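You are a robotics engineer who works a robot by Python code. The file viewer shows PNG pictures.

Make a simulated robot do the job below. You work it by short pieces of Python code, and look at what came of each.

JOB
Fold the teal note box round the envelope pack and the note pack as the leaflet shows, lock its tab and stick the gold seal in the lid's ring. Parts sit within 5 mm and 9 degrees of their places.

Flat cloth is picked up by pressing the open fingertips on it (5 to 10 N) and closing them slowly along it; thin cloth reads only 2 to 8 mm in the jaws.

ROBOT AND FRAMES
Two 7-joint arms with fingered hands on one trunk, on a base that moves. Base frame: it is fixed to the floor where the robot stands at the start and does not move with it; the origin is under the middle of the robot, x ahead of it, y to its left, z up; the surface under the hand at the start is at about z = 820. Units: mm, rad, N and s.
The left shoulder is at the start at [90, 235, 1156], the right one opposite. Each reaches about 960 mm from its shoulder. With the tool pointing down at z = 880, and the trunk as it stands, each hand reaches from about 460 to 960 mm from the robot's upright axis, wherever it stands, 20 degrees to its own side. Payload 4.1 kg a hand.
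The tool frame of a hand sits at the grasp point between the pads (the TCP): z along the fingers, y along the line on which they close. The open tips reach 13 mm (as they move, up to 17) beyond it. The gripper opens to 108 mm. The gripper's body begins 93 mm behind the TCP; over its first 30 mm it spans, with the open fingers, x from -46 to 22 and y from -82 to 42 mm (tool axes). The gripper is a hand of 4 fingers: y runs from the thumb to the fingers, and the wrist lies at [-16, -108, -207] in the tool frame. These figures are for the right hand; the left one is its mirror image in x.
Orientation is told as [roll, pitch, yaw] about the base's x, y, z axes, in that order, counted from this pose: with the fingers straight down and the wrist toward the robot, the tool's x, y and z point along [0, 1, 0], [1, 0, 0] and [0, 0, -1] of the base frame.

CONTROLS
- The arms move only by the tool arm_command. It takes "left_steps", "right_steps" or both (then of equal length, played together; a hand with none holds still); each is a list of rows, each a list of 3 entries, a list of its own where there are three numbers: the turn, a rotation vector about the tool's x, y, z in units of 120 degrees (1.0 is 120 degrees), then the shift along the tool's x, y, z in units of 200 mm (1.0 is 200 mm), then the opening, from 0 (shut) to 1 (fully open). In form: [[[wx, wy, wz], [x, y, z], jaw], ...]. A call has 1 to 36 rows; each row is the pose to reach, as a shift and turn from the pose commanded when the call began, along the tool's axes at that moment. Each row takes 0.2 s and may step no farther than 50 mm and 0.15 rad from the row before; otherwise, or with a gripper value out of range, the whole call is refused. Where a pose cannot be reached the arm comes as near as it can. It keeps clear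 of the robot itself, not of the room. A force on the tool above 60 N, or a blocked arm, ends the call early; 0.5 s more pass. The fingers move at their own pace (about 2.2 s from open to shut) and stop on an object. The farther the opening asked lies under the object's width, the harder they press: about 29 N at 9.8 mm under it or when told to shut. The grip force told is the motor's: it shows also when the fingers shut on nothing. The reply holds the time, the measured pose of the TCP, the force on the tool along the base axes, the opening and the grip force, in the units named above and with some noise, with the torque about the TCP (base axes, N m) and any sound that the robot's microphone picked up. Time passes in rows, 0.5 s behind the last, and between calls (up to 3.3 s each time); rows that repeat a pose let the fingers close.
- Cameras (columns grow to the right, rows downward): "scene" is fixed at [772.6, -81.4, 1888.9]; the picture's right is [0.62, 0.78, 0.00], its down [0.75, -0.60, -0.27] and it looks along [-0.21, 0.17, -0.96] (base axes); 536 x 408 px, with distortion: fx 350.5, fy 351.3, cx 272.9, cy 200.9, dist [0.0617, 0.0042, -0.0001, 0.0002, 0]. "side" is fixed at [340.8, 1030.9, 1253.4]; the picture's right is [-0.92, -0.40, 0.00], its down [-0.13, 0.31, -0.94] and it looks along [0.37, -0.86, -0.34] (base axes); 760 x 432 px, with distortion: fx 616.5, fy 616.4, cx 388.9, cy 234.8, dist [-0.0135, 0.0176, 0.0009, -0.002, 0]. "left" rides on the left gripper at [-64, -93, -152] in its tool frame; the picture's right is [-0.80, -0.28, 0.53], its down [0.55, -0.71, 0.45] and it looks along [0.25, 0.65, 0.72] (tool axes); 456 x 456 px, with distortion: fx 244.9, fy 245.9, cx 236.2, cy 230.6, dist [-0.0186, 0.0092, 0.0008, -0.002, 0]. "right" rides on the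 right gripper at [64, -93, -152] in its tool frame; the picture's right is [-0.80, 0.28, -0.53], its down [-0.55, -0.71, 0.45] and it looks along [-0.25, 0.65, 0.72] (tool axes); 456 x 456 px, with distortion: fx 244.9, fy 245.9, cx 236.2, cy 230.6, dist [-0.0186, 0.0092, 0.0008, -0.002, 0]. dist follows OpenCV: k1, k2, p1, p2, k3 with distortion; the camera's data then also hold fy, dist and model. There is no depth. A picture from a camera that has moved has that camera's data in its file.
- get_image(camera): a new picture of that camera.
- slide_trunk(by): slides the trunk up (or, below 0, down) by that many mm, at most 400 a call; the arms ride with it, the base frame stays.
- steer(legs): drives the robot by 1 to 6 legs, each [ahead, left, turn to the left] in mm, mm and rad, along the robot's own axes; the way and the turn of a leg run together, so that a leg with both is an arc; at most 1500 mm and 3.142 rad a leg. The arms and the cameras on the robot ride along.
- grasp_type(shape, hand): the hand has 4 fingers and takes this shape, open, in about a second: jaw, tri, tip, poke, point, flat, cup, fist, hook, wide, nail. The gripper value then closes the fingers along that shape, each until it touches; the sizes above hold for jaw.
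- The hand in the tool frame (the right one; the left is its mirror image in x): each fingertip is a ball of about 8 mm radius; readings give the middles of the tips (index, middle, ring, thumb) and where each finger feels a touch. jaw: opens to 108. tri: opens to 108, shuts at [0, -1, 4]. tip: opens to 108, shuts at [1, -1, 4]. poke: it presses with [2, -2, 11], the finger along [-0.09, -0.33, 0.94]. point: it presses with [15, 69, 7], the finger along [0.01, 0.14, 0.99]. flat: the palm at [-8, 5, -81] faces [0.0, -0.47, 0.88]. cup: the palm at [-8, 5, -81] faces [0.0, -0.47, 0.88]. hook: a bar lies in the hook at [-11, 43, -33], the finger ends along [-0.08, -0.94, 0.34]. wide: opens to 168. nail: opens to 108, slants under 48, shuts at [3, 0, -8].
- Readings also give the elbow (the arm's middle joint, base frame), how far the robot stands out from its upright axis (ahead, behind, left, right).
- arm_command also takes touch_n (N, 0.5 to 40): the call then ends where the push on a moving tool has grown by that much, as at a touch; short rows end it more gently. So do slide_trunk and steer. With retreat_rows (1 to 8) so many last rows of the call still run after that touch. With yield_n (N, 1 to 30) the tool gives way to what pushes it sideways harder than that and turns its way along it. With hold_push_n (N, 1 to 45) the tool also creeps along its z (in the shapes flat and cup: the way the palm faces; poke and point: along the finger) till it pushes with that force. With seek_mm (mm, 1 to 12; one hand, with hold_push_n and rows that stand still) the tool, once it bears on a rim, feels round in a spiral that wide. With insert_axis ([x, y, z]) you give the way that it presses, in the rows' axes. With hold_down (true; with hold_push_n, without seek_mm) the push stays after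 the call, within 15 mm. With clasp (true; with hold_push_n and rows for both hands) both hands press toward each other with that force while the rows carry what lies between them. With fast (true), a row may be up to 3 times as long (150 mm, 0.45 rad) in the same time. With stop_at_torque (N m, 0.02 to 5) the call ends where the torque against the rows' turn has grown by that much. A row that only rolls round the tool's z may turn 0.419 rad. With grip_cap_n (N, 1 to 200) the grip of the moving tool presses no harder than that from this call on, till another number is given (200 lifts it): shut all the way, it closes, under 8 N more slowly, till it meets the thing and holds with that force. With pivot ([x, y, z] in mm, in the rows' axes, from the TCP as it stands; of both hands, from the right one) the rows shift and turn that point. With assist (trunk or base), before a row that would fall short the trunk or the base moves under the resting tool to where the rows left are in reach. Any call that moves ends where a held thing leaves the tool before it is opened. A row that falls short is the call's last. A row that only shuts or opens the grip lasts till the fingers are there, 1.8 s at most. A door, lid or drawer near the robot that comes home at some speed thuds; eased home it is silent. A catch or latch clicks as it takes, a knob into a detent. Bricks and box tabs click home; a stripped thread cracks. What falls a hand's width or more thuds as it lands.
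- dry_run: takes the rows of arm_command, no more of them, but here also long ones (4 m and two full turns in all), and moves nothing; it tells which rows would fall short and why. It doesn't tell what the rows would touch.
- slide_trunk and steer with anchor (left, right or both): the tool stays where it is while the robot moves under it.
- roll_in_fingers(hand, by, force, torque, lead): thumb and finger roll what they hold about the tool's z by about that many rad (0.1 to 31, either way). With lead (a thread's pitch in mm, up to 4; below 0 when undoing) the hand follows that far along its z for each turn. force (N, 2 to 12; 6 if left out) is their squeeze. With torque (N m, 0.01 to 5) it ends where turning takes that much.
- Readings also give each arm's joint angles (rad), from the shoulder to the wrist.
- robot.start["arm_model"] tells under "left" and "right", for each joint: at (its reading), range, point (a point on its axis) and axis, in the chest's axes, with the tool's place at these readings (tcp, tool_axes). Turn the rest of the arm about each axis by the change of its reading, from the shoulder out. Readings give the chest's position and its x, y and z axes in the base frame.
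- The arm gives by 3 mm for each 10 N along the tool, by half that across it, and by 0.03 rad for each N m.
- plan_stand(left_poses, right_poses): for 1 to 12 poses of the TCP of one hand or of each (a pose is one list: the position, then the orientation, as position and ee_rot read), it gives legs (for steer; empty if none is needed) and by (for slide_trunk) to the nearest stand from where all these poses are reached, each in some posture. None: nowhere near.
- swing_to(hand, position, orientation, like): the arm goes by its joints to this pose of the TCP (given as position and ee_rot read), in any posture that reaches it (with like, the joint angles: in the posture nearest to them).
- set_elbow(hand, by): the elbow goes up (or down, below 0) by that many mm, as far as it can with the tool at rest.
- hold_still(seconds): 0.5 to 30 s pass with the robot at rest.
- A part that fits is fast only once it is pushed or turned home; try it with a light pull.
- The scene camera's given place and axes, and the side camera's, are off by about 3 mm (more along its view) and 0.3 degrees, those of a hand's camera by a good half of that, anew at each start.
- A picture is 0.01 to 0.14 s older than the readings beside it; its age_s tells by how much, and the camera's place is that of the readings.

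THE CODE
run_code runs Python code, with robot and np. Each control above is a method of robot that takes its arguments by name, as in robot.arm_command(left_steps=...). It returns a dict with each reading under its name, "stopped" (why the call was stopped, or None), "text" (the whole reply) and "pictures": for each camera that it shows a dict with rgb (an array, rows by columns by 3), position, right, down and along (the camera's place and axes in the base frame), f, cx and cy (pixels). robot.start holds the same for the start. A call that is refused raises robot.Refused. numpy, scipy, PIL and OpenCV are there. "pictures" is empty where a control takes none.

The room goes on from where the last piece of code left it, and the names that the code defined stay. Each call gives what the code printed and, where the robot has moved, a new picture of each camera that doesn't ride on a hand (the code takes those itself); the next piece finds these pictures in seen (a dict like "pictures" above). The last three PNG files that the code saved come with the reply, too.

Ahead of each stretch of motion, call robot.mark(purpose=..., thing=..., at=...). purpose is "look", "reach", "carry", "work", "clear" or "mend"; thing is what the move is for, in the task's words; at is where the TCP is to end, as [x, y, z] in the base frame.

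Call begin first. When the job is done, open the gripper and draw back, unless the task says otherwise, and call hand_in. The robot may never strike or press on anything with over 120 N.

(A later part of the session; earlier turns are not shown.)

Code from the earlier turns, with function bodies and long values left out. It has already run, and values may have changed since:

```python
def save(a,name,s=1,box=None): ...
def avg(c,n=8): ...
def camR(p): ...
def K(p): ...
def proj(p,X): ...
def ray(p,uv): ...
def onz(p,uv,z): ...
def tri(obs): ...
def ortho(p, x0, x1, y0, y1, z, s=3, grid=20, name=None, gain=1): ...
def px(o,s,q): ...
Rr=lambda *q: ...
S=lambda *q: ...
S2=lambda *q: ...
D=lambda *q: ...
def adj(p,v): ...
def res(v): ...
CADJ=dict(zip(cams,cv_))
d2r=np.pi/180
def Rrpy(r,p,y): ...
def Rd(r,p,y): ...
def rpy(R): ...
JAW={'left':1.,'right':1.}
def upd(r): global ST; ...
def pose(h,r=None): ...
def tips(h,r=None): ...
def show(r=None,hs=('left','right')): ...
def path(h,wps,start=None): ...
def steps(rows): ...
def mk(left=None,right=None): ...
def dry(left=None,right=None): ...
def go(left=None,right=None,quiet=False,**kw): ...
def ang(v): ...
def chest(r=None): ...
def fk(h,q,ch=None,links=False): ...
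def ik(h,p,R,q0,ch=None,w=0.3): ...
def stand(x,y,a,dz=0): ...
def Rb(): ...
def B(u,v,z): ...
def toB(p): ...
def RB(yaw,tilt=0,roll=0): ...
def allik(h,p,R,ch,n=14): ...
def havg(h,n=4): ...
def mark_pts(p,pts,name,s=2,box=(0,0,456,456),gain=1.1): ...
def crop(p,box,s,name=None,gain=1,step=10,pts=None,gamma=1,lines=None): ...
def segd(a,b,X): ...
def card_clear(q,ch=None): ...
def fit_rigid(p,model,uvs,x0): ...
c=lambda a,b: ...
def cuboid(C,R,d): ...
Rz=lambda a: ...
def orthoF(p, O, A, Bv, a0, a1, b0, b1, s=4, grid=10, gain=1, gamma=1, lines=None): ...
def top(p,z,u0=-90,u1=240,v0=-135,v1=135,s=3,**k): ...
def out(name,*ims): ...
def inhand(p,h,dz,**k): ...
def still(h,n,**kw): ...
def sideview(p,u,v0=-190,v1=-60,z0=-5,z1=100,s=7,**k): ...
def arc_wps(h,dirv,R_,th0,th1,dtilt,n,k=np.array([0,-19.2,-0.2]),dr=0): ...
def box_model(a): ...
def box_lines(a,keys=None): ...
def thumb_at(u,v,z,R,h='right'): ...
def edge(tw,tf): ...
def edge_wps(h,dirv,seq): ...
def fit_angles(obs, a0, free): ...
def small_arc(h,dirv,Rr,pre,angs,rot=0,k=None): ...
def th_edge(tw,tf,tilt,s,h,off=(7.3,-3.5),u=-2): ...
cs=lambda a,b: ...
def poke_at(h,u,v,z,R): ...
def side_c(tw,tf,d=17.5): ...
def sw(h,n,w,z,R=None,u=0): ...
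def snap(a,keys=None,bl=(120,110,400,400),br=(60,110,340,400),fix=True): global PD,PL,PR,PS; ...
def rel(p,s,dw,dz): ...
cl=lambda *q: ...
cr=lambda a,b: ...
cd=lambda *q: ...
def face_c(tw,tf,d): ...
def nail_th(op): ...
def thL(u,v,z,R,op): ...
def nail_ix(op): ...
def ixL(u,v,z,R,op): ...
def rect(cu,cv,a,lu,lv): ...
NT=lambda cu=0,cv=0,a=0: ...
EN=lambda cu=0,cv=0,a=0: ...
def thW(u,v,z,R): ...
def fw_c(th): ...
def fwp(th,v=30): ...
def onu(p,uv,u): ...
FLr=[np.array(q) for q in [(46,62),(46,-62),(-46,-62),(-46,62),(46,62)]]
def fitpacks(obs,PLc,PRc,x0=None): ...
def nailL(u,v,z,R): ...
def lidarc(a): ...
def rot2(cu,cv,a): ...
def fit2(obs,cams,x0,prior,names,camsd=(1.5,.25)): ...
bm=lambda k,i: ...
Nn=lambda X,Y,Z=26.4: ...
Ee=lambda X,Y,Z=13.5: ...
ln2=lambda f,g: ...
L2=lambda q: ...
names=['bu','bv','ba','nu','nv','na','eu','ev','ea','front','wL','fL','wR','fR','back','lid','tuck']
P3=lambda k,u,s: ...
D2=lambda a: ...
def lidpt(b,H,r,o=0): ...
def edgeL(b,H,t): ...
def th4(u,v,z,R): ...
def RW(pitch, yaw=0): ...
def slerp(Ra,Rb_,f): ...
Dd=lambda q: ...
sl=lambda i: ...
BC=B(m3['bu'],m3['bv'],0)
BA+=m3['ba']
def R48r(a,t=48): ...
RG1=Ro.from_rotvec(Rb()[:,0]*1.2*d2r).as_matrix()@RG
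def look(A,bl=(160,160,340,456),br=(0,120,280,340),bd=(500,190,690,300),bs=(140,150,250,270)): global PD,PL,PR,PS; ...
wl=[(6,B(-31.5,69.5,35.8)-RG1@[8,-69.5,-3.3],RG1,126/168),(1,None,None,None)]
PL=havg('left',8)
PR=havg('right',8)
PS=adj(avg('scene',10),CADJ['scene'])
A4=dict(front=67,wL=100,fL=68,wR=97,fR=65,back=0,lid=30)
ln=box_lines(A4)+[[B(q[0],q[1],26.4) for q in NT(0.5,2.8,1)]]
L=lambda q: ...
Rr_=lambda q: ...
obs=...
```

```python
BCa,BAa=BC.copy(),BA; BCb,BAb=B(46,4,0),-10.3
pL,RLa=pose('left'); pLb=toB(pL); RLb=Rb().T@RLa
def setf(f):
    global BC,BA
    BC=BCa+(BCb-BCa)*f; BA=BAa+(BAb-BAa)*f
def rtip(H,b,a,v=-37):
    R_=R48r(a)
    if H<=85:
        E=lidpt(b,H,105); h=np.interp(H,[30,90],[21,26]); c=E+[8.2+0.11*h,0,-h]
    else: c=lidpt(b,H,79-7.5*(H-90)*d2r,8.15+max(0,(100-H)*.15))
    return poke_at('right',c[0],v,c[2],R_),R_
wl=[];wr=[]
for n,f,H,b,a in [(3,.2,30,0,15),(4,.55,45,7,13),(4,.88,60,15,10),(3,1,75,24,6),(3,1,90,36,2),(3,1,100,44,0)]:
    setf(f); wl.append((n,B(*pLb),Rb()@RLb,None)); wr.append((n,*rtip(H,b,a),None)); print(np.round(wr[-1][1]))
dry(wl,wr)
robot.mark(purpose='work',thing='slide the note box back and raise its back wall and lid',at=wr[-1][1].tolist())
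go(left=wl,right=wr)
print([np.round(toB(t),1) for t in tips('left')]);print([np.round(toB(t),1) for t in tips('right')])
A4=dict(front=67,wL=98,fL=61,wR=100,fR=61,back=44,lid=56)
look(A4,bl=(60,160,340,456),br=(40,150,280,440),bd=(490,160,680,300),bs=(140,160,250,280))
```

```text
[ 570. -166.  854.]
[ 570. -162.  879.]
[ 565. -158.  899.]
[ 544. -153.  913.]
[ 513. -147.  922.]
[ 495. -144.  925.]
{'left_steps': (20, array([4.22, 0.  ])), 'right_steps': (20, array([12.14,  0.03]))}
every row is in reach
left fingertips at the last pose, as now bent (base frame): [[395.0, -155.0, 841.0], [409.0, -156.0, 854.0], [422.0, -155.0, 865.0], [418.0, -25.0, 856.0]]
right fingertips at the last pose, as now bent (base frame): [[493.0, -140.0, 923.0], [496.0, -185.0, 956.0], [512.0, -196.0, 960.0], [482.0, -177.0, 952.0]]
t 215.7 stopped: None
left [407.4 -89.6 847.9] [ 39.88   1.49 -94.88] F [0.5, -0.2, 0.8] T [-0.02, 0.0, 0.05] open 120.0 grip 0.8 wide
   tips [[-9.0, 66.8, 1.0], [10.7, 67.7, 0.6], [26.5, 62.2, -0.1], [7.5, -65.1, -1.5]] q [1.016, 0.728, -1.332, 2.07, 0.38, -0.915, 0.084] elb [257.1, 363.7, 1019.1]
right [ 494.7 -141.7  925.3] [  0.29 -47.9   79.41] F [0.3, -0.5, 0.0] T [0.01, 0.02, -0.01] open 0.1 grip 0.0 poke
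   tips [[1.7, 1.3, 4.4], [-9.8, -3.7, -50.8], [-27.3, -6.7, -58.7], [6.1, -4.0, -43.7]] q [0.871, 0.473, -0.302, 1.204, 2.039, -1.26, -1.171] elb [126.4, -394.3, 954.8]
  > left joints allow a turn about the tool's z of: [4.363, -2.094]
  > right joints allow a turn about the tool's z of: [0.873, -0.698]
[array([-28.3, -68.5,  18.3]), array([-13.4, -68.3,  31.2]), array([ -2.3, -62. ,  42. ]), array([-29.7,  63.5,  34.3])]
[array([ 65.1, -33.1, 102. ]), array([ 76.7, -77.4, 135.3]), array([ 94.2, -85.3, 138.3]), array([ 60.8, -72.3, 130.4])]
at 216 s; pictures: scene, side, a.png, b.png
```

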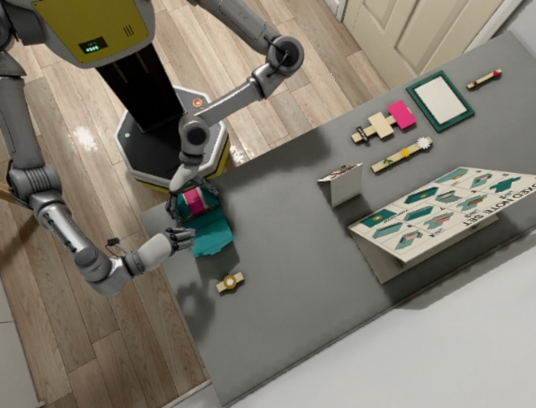

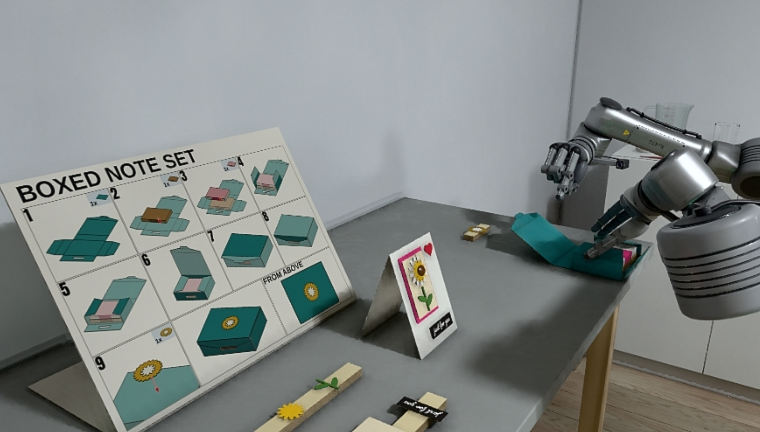

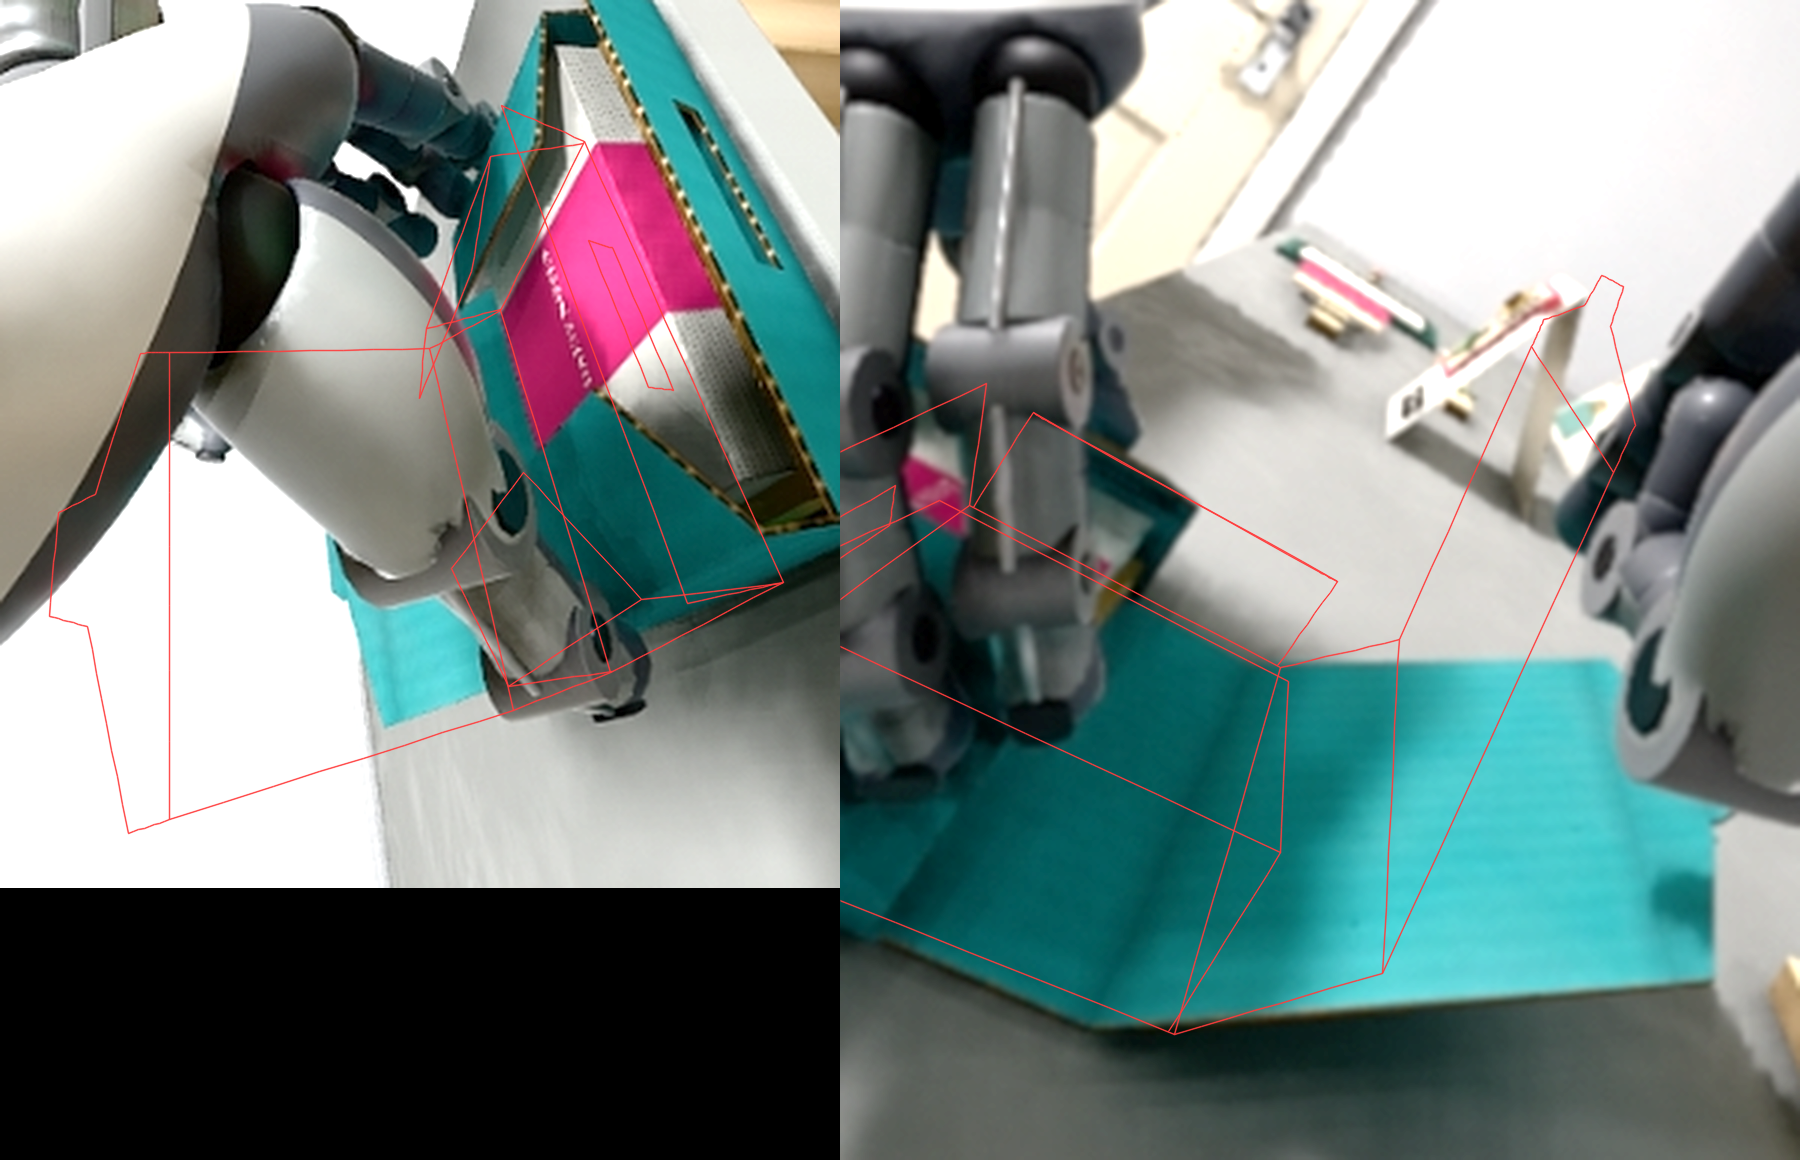

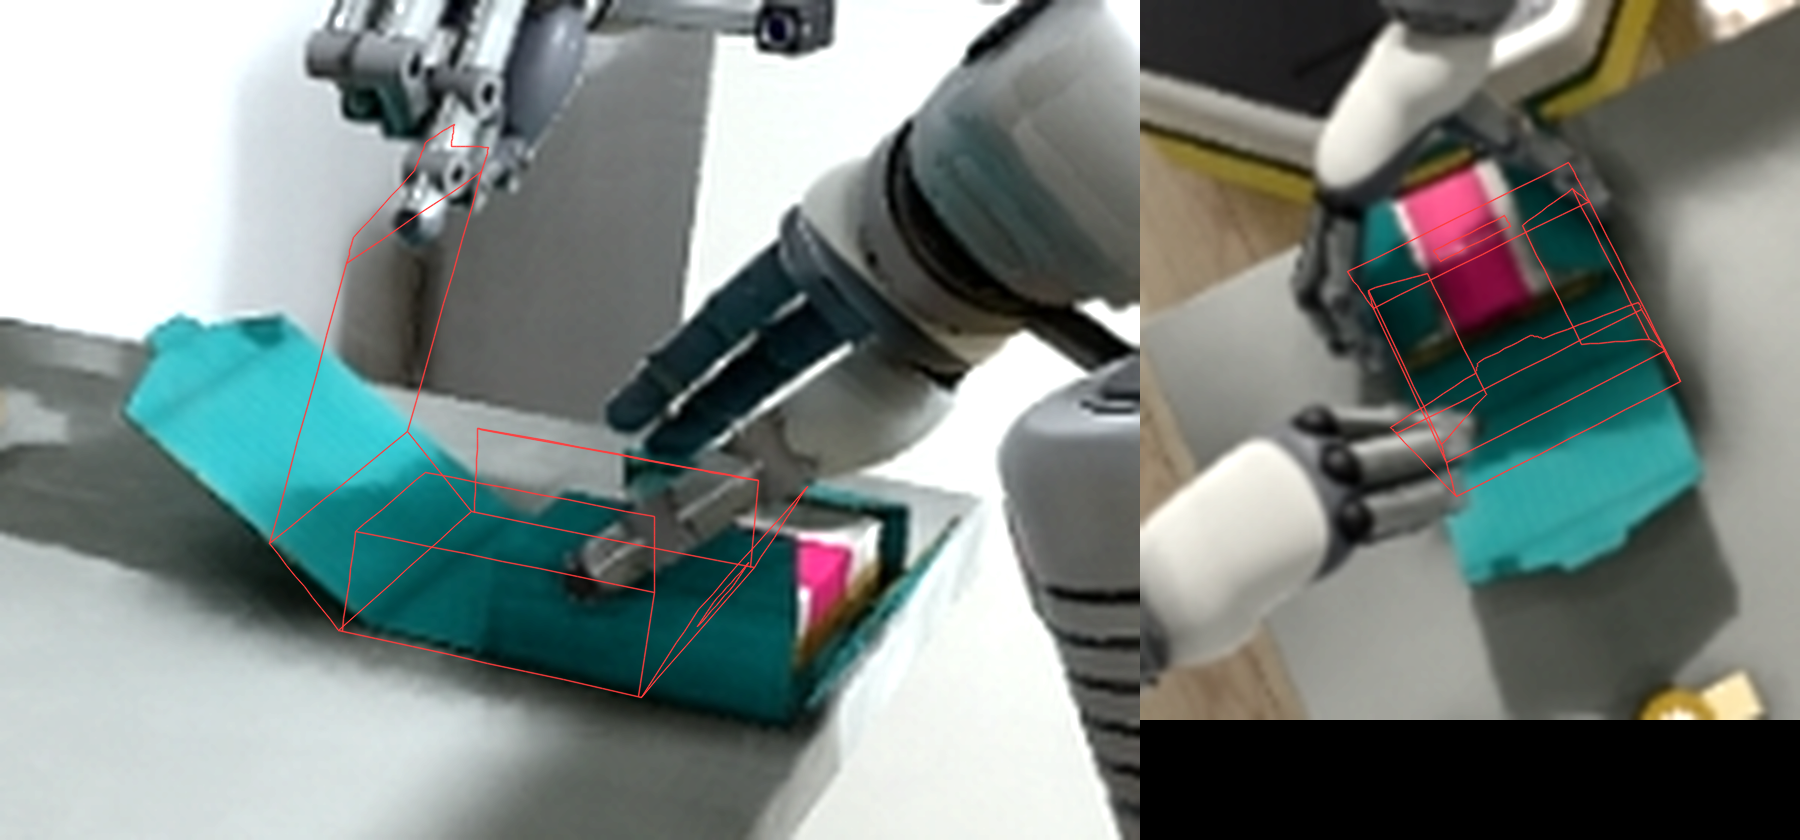

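```python
setf(0); print(BC,BA,np.round(toB(pose('left')[0])),np.round([toB(t) for t in tips('left')]))
p,R=pose('left'); RP=RW(68)
wl=[(5,p+Rb()@[3,0,30],R,155/168),(3,B(5,-1,74),slerp(R,RP,.2),155/168),(6,B(-78,0,62),slerp(R,RP,.8),130/168),(4,B(-92,0,34),RP,115/168)]
Ra=R48r(15)
wr=[(6,poke_at('right',165,-36,100,R48r(10)),R48r(10),None),(4,poke_at('right',187,-38,74,Ra),Ra,None),(6,poke_at('right',187,-38,33,Ra),Ra,None)]
dry(wl,wr)
robot.mark(purpose='mend',thing='front wall of the note box, to push the box back',at=wl[-1][1].tolist())
go(left=wl,right=wr)
r=upd(robot.grasp_type(shape='nail',hand='left')); JAW['left']=1.0; show(r,['left'])
print([np.round(toB(t),1) for t in tips('left')]);print([np.round(toB(t),1) for t in tips('right')])
A4=dict(front=67,wL=65,fL=61,wR=61,fR=63,back=0,lid=30)
look(A4,bl=(130,160,400,456),br=(0,100,280,340))
```

```text
[389.86 -86.84 821.3 ] -12.821063396552365 [18.  1. 27.] [[ 21. -66.  18.]
 [ 36. -65.  31.]
 [ 46. -58.  42.]
 [ 13.  66.  34.]]
{'left_steps': (18, array([17.45,  0.06])), 'right_steps': (18, array([11.01,  0.04]))}
every row is in reach
left fingertips at the last pose, as now bent (base frame): [[283.0, -130.0, 847.0], [289.0, -132.0, 865.0], [296.0, -128.0, 881.0], [317.0, -2.0, 864.0]]
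right fingertips at the last pose, as now bent (base frame): [[565.0, -166.0, 855.0], [559.0, -213.0, 886.0], [572.0, -228.0, 887.0], [547.0, -201.0, 883.0]]
t 219.8 stopped: None
left [299.6 -65.3 854.9] [  68.01    0.17 -102.9 ] F [-0.1, -1.1, 0.4] T [-0.01, 0.0, 0.0] open 115.6 grip 0.0 wide
   tips [[-8.1, 62.8, 2.0], [10.5, 64.9, 3.3], [27.4, 65.8, -1.6], [7.3, -63.7, 0.2]] q [0.672, 0.747, -1.436, 2.262, -0.489, -0.923, 0.051] elb [175.4, 415.5, 923.7]
right [ 567.1 -170.7  856.3] [ 10.66 -48.01  56.44] F [-0.2, -0.5, 0.5] T [-0.01, 0.04, -0.03] open 0.1 grip 0.1 poke
   tips [[1.7, 1.3, 4.4], [-9.8, -3.7, -50.8], [-27.3, -6.7, -58.7], [6.1, -4.0, -43.7]] q [0.92, 0.379, -0.251, 0.852, 1.977, -1.134, -1.276] elb [143.9, -363.5, 964.1]
  > left joints allow a turn about the tool's z of: [3.316, -2.443]
  > right joints allow a turn about the tool's z of: [0.524, -0.175]
t 220.7 stopped: None
left [299.2 -65.6 855.1] [  67.9     0.17 -102.9 ] F [-0.7, 0.8, -0.1] T [-0.02, -0.01, 0.01] open 105.6 grip 0.0 nail
   tips [[-0.5, 61.2, 3.2], [9.6, -3.3, -47.1], [27.0, -8.4, -56.5], [7.3, -61.1, 1.7]] q [0.672, 0.745, -1.436, 2.264, -0.487, -0.925, 0.051] elb [175.4, 415.5, 923.7]
[array([-90.4, -60.6,  31.9]), array([-133.1,    3.9,   60.4]), array([-135.3,    8.9,   80.1]), array([-88.7,  61.7,  40.1])]
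[array([190.4, -38.2,  33.3]), array([195.6, -85.2,  64.4]), array([211.2, -96.8,  65.2]), array([180.8, -76.5,  61.5])]
at 221 s; pictures: scene, side, a.png, b.png
```

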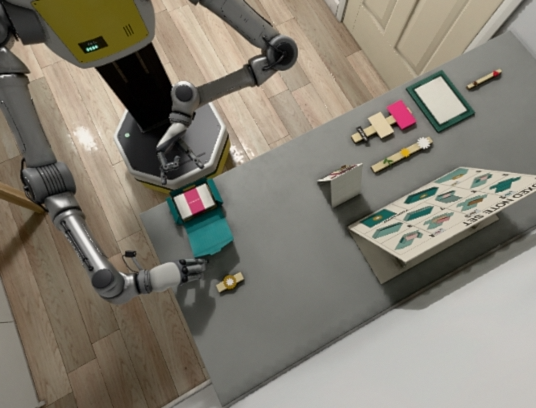

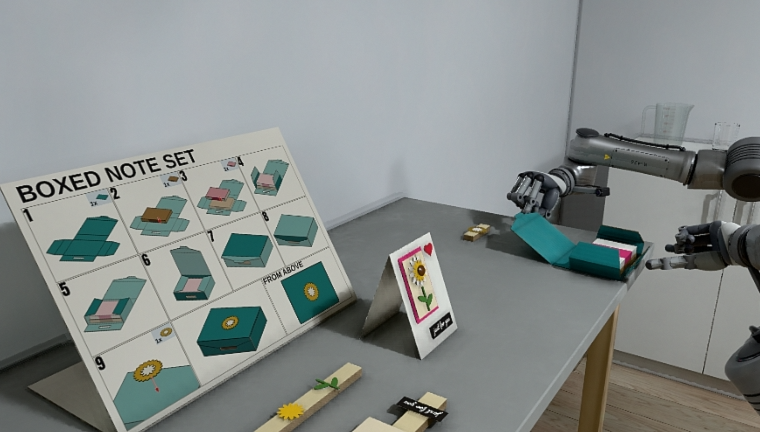

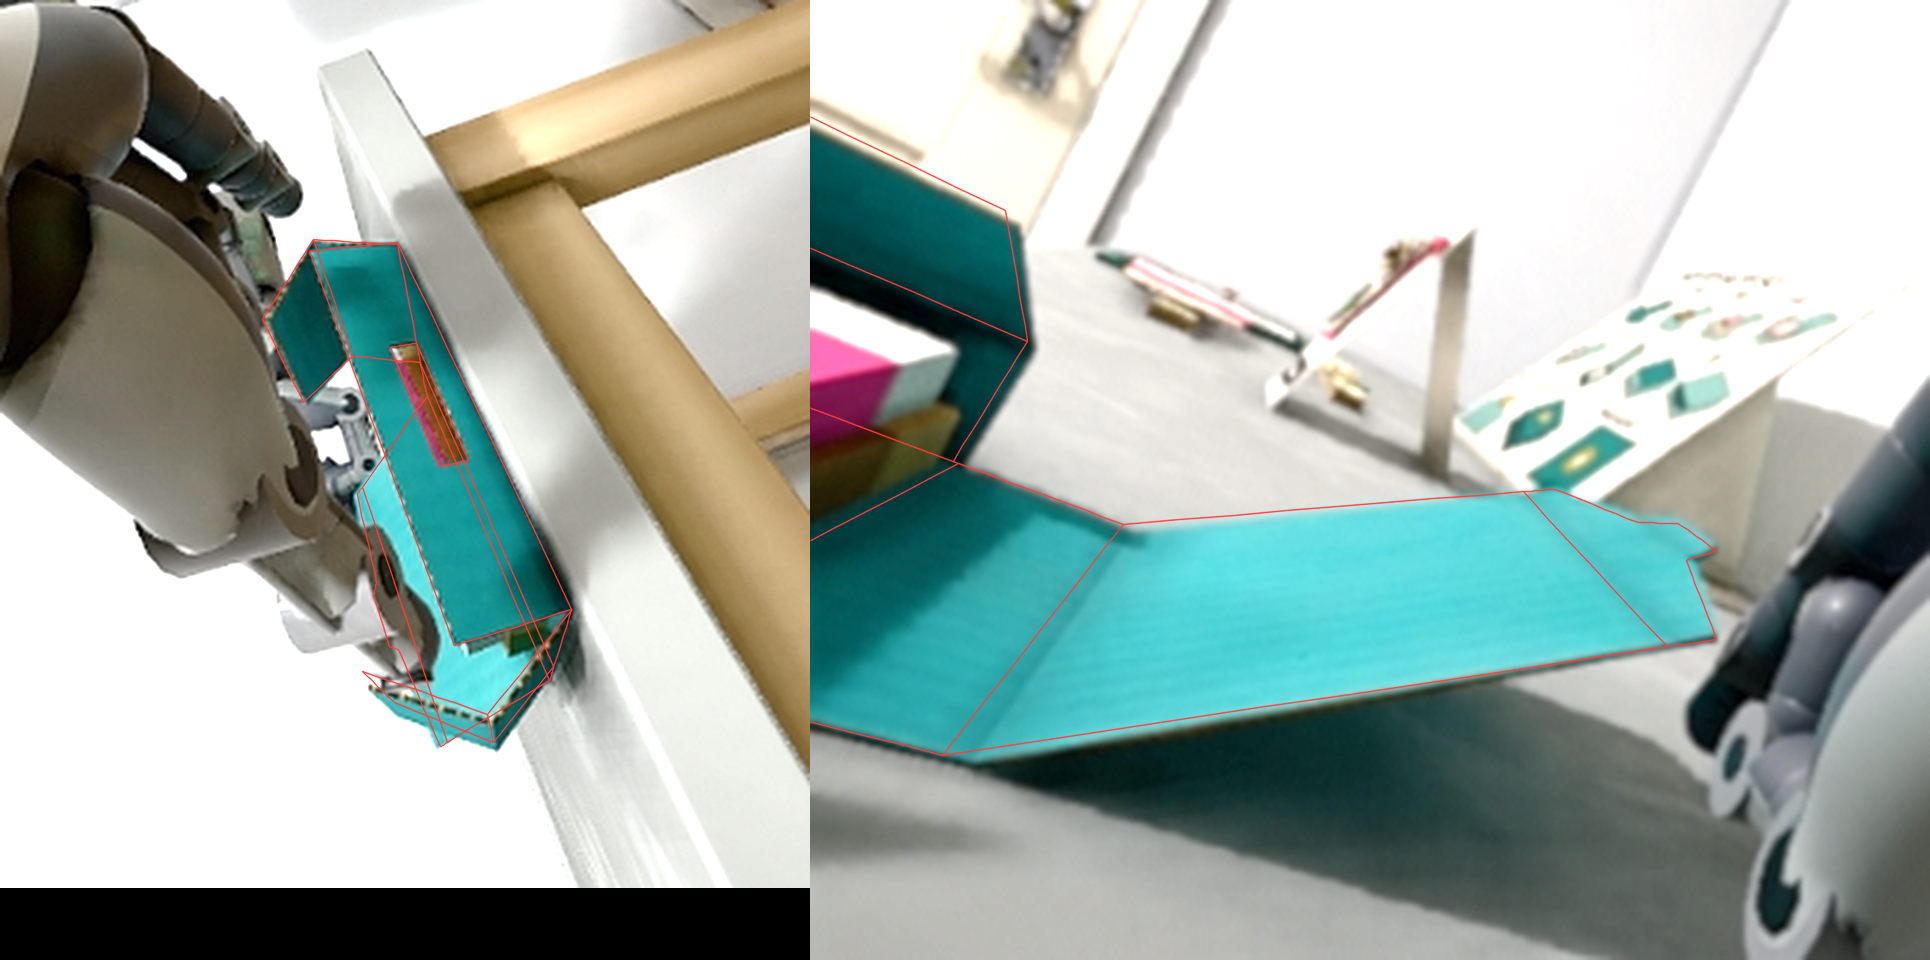

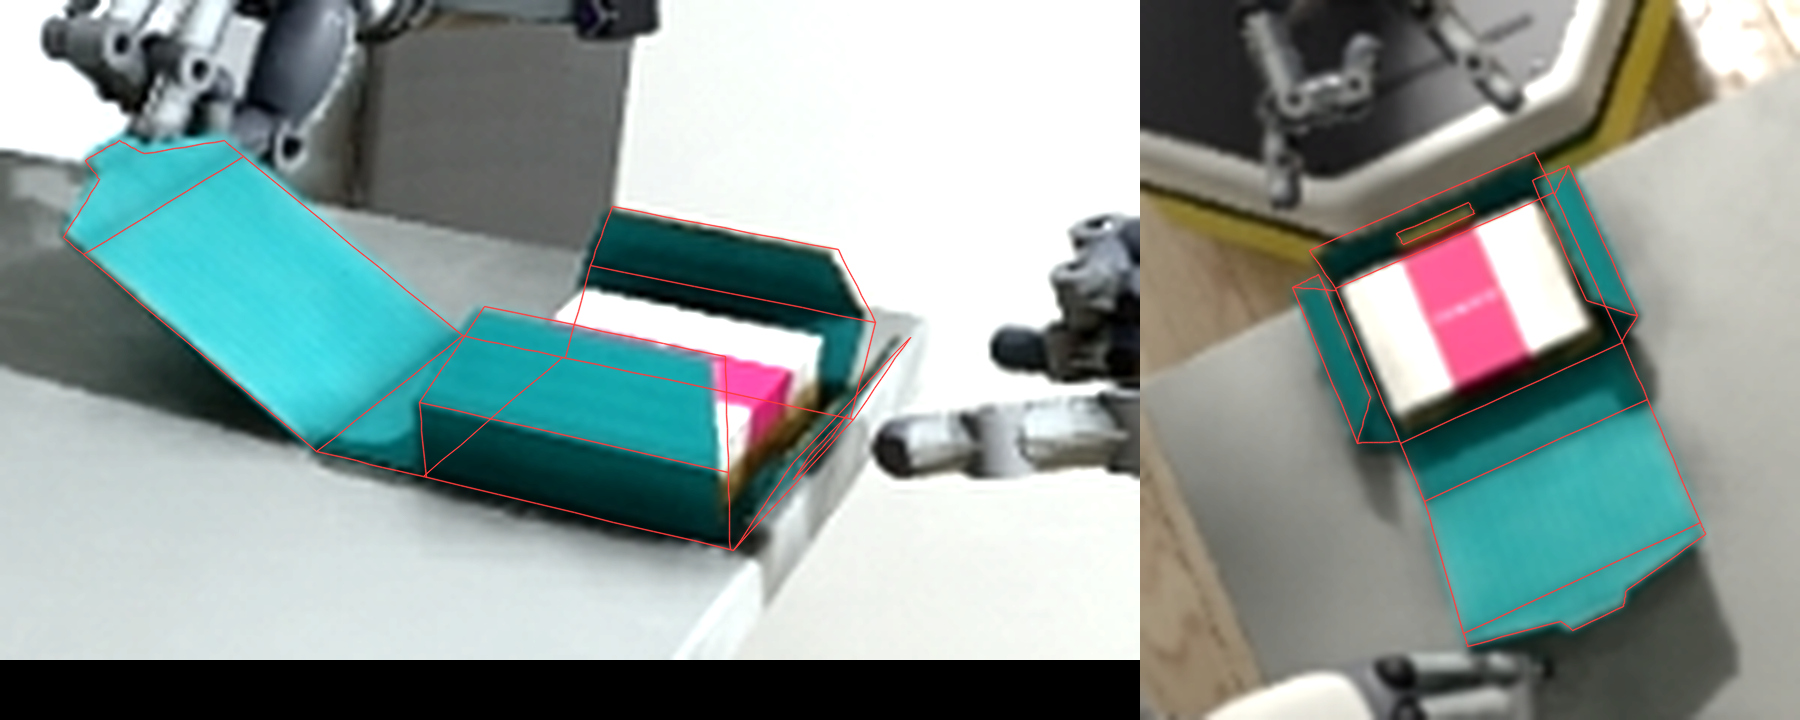

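```python
import inspect
A=dict(wL=62.5,fL=61,wR=61,fR=63,front=67,back=0,lid=30,tuck=0,tab=0)
PL=havg('left',4);PD=adj(avg('side',4),CADJ['side']);PS=adj(avg('scene',4),CADJ['scene']);PR=havg('right',4); ln=box_lines(A)
out('a.png',crop(PL,(0,0,456,456),2,None,1.3,0,gamma=.85,lines=ln),crop(PR,(0,0,456,456),2,None,1.3,0,gamma=.85,lines=ln))
out('b.png',crop(PD,(0,0,760,432),1.5,None,1.3,0,lines=ln),crop(PS,(0,0,536,408),1.5,None,1.2,0,lines=ln))
show()
```

```text
t 220.7 stopped: None
left [299.2 -65.6 855.1] [  67.9     0.17 -102.9 ] F [-0.7, 0.8, -0.1] T [-0.02, -0.01, 0.01] open 105.6 grip 0.0 nail
   tips [[-0.5, 61.2, 3.2], [9.6, -3.3, -47.1], [27.0, -8.4, -56.5], [7.3, -61.1, 1.7]] q [0.672, 0.745, -1.436, 2.264, -0.487, -0.925, 0.051] elb [175.4, 415.5, 923.7]
right [ 567.  -170.9  856.3] [ 10.66 -48.01  56.44] F [0.1, -0.1, -0.7] T [-0.02, -0.03, -0.01] open 0.1 grip 0.0 poke
   tips [[1.7, 1.3, 4.4], [-9.8, -3.7, -50.8], [-27.3, -6.7, -58.7], [6.1, -4.0, -43.7]] q [0.92, 0.38, -0.251, 0.852, 1.977, -1.134, -1.276] elb [145.1, -362.9, 961.2]
at 221 s; pictures: a.png, b.png
```

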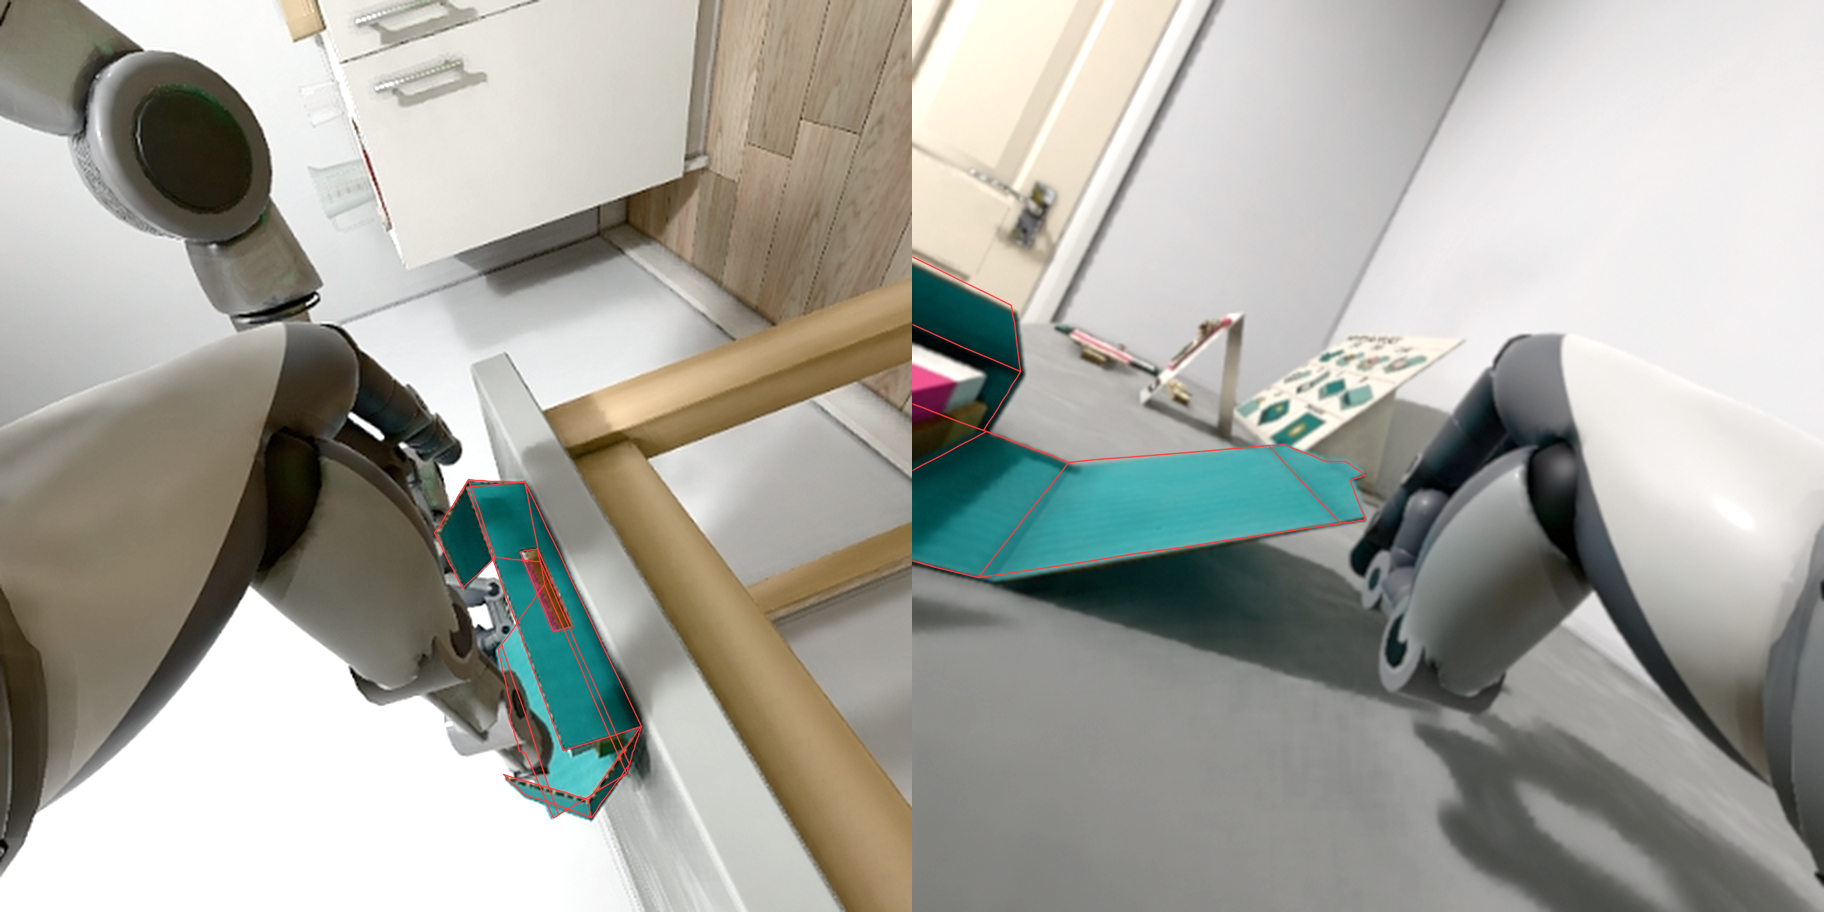

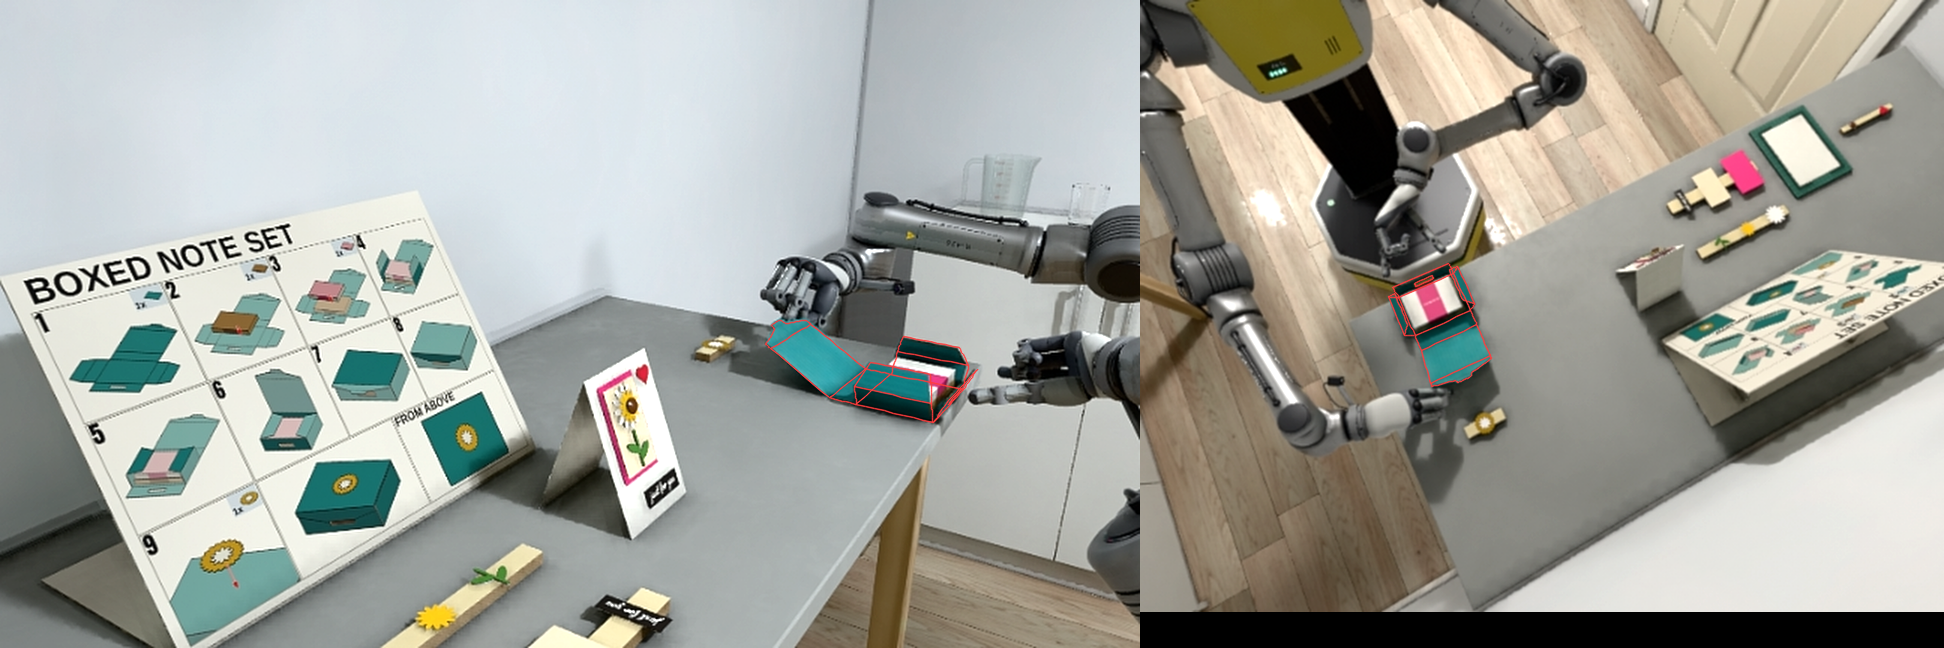

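```python
out('a.png',crop(PL,(240,350,340,425),9,None,1.6,10,gamma=.85),crop(PL,(240,350,340,425),9,None,1.6,10,gamma=.85,lines=ln))
out('b.png',crop(PD,(555,210,665,290),8,None,1.9,10),crop(PD,(555,210,665,290),8,None,1.9,10,lines=ln))
out('c.png',crop(PL,(205,225,285,305),9,None,1.8,10,gamma=.85),crop(PL,(205,225,285,305),9,None,1.8,10,gamma=.85,lines=ln))
```

```text
at 221 s; pictures: a.png, b.png, c.png
```

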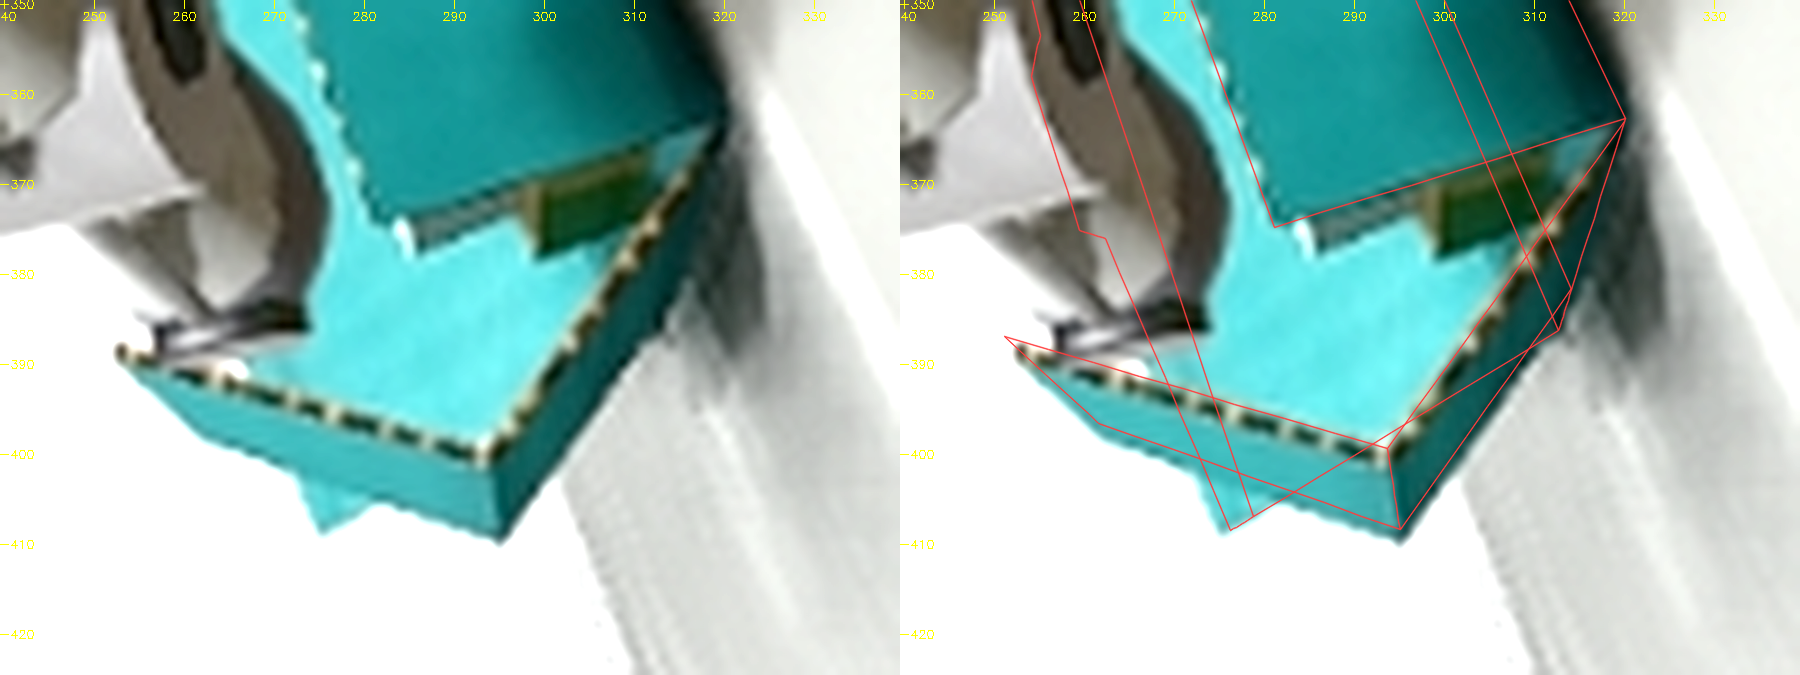

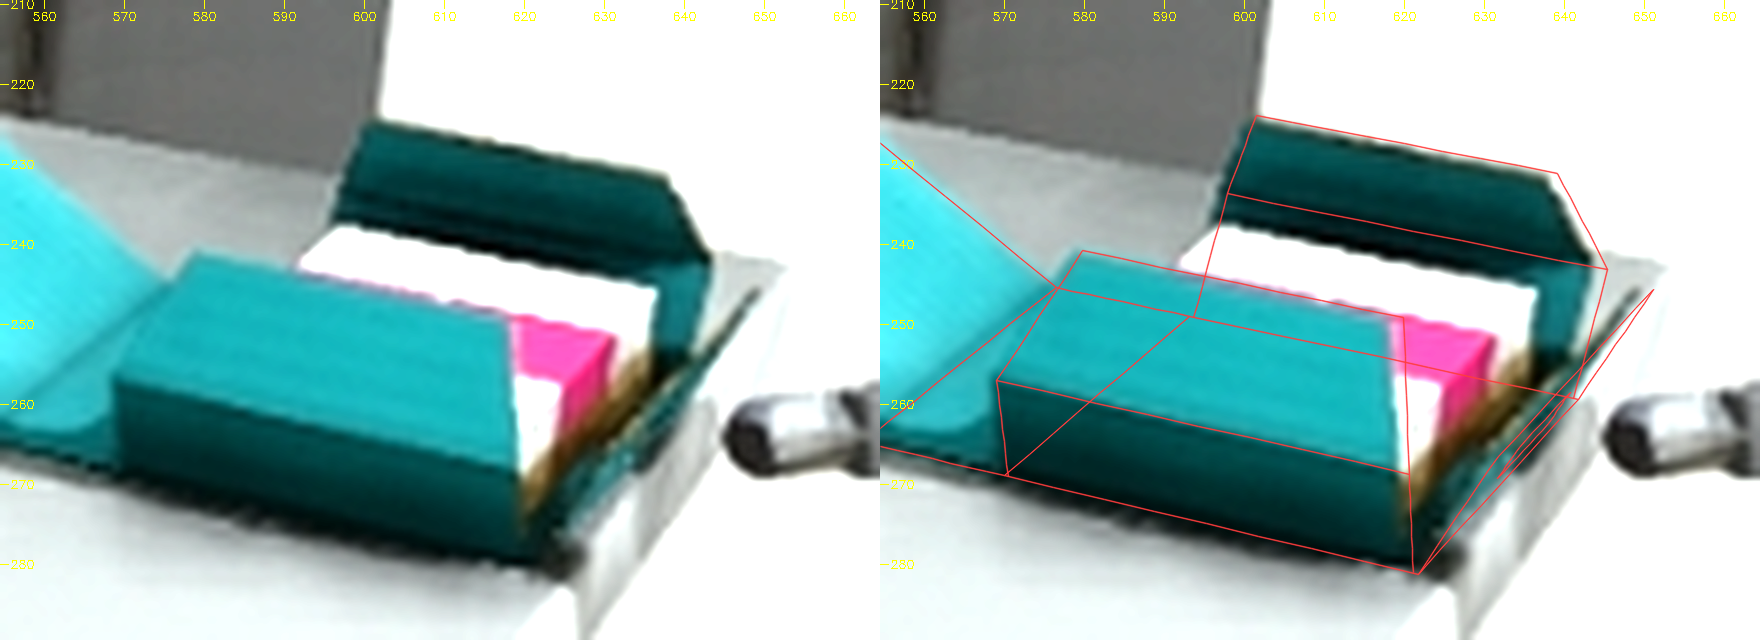

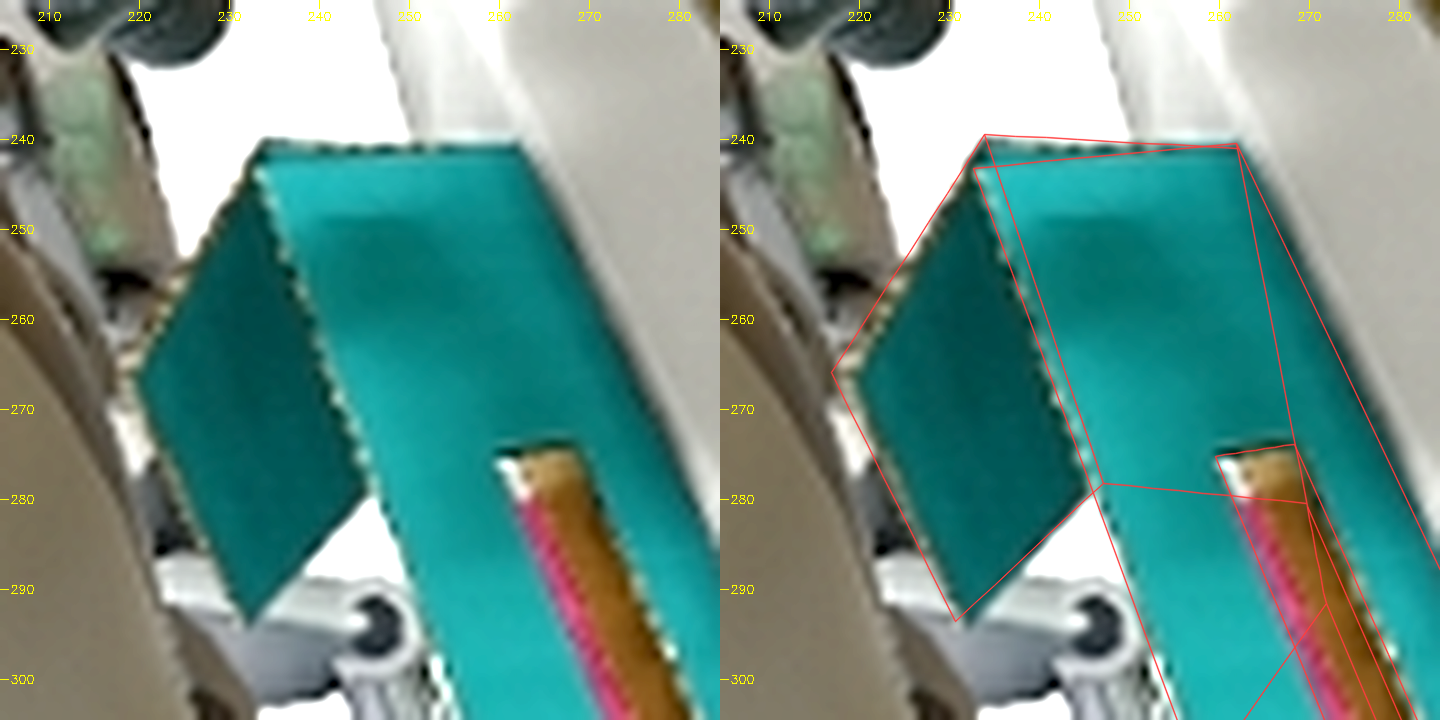

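```python
def lpush(u,z,R,off=np.array([2.,0,2.5])): return B(u,0,z)-R@off
setf(0)
RP2=RW(68,1.0)
L=[(5,lpush(-65,19,RP2),RP2,.67)]; p,R_=rtip(30,0,15); Rr=[(5,p,R_,None)]
for n,f,u,H,b,a in [(4,.35,-60,45,7,13),(4,.75,-59,60,15,10),(4,1,-59,75,24,6)]:
    setf(f); R1=RW(68,1.5); L.append((n,lpush(u,19,R1),R1,.67)); p,R_=rtip(H,b,a); Rr.append((n,p,R_,None)); print(f,np.round(L[-1][1]),np.round(p))
setf(0)
dry(L,Rr)
```

```text
0.35 [344. -76. 839.] [ 561. -162.  879.]
0.75 [363. -80. 839.] [ 558. -158.  899.]
1 [375. -82. 839.] [ 544. -153.  913.]
{'left_steps': (17, array([7.25, 0.01])), 'right_steps': (17, array([8.19, 0.03]))}
every row is in reach
left fingertips at the last pose, as now bent (base frame): [[369.0, -143.0, 840.0], [336.0, -72.0, 868.0], [334.0, -67.0, 887.0], [389.0, -22.0, 846.0]]
right fingertips at the last pose, as now bent (base frame): [[541.0, -148.0, 912.0], [541.0, -195.0, 944.0], [556.0, -207.0, 946.0], [528.0, -185.0, 940.0]]
at 221 s; pictures: scene, side
```

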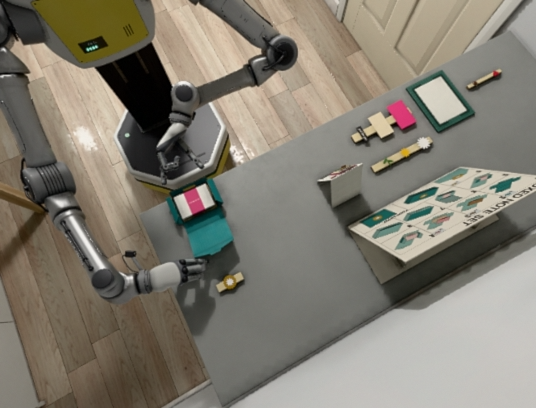

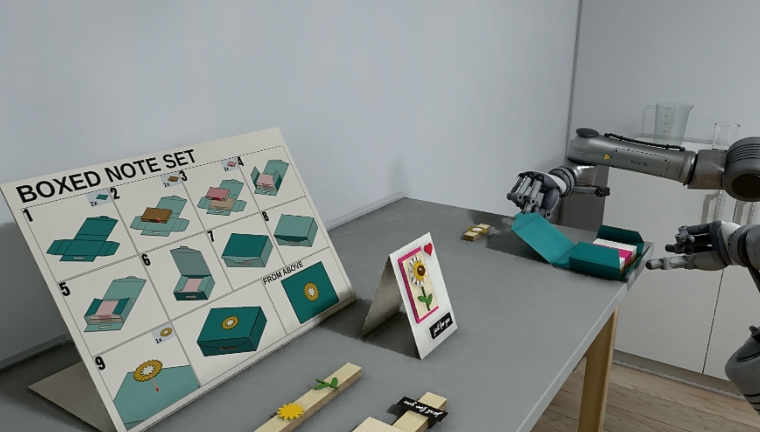

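```python
setf(0)
robot.mark(purpose='work',thing='note box: push it back from the table edge by its front wall and raise the lid',at=L[1][1].tolist())
r=go(L[:2],Rr[:2])
setf(.35)
A=dict(wL=62.2,fL=61,wR=61,fR=63,front=74,back=7,lid=38,tuck=0,tab=0)
print(np.round([toB(t) for t in tips('left')[[0,3]]],1), np.round(toB(tips('right')[0]),1))
look(A,bl=(160,180,360,456),br=(0,60,300,340),bd=(480,180,690,300),bs=(140,150,260,290))
```

```text
t 223.2 stopped: None
left [345.  -77.2 840. ] [  68.12   -0.17 -100.38] F [-1.0, 0.7, 0.1] T [0.02, 0.0, 0.0] open 72.3 grip 0.1 nail
   tips [[1.3, 44.0, 3.7], [10.2, -3.9, -51.1], [26.2, -8.3, -59.1], [4.5, -44.4, 2.6]] q [0.684, 0.71, -1.382, 2.126, -0.468, -0.855, 0.082] elb [183.3, 400.7, 920.0]
right [ 559.7 -160.9  879.4] [  9.63 -48.07  59.01] F [0.6, -0.4, 0.7] T [-0.03, 0.01, -0.01] open 0.1 grip 0.0 poke
   tips [[1.7, 1.3, 4.4], [-9.8, -3.7, -50.8], [-27.3, -6.7, -58.7], [6.1, -4.0, -43.7]] q [0.92, 0.408, -0.29, 0.942, 1.995, -1.121, -1.216] elb [143.5, -371.9, 964.4]
  > left_touch: [[5.2, 48.0, 12.6], -, -, -]
  > left joints allow a turn about the tool's z of: [3.316, -2.269]
  > right joints allow a turn about the tool's z of: [0.524, -0.175]
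[[-56.9 -44.9  18.7]
 [-59.1  43.5  21.8]] [164.4 -34.   56.4]
at 223 s; pictures: scene, side, a.png, b.png
```

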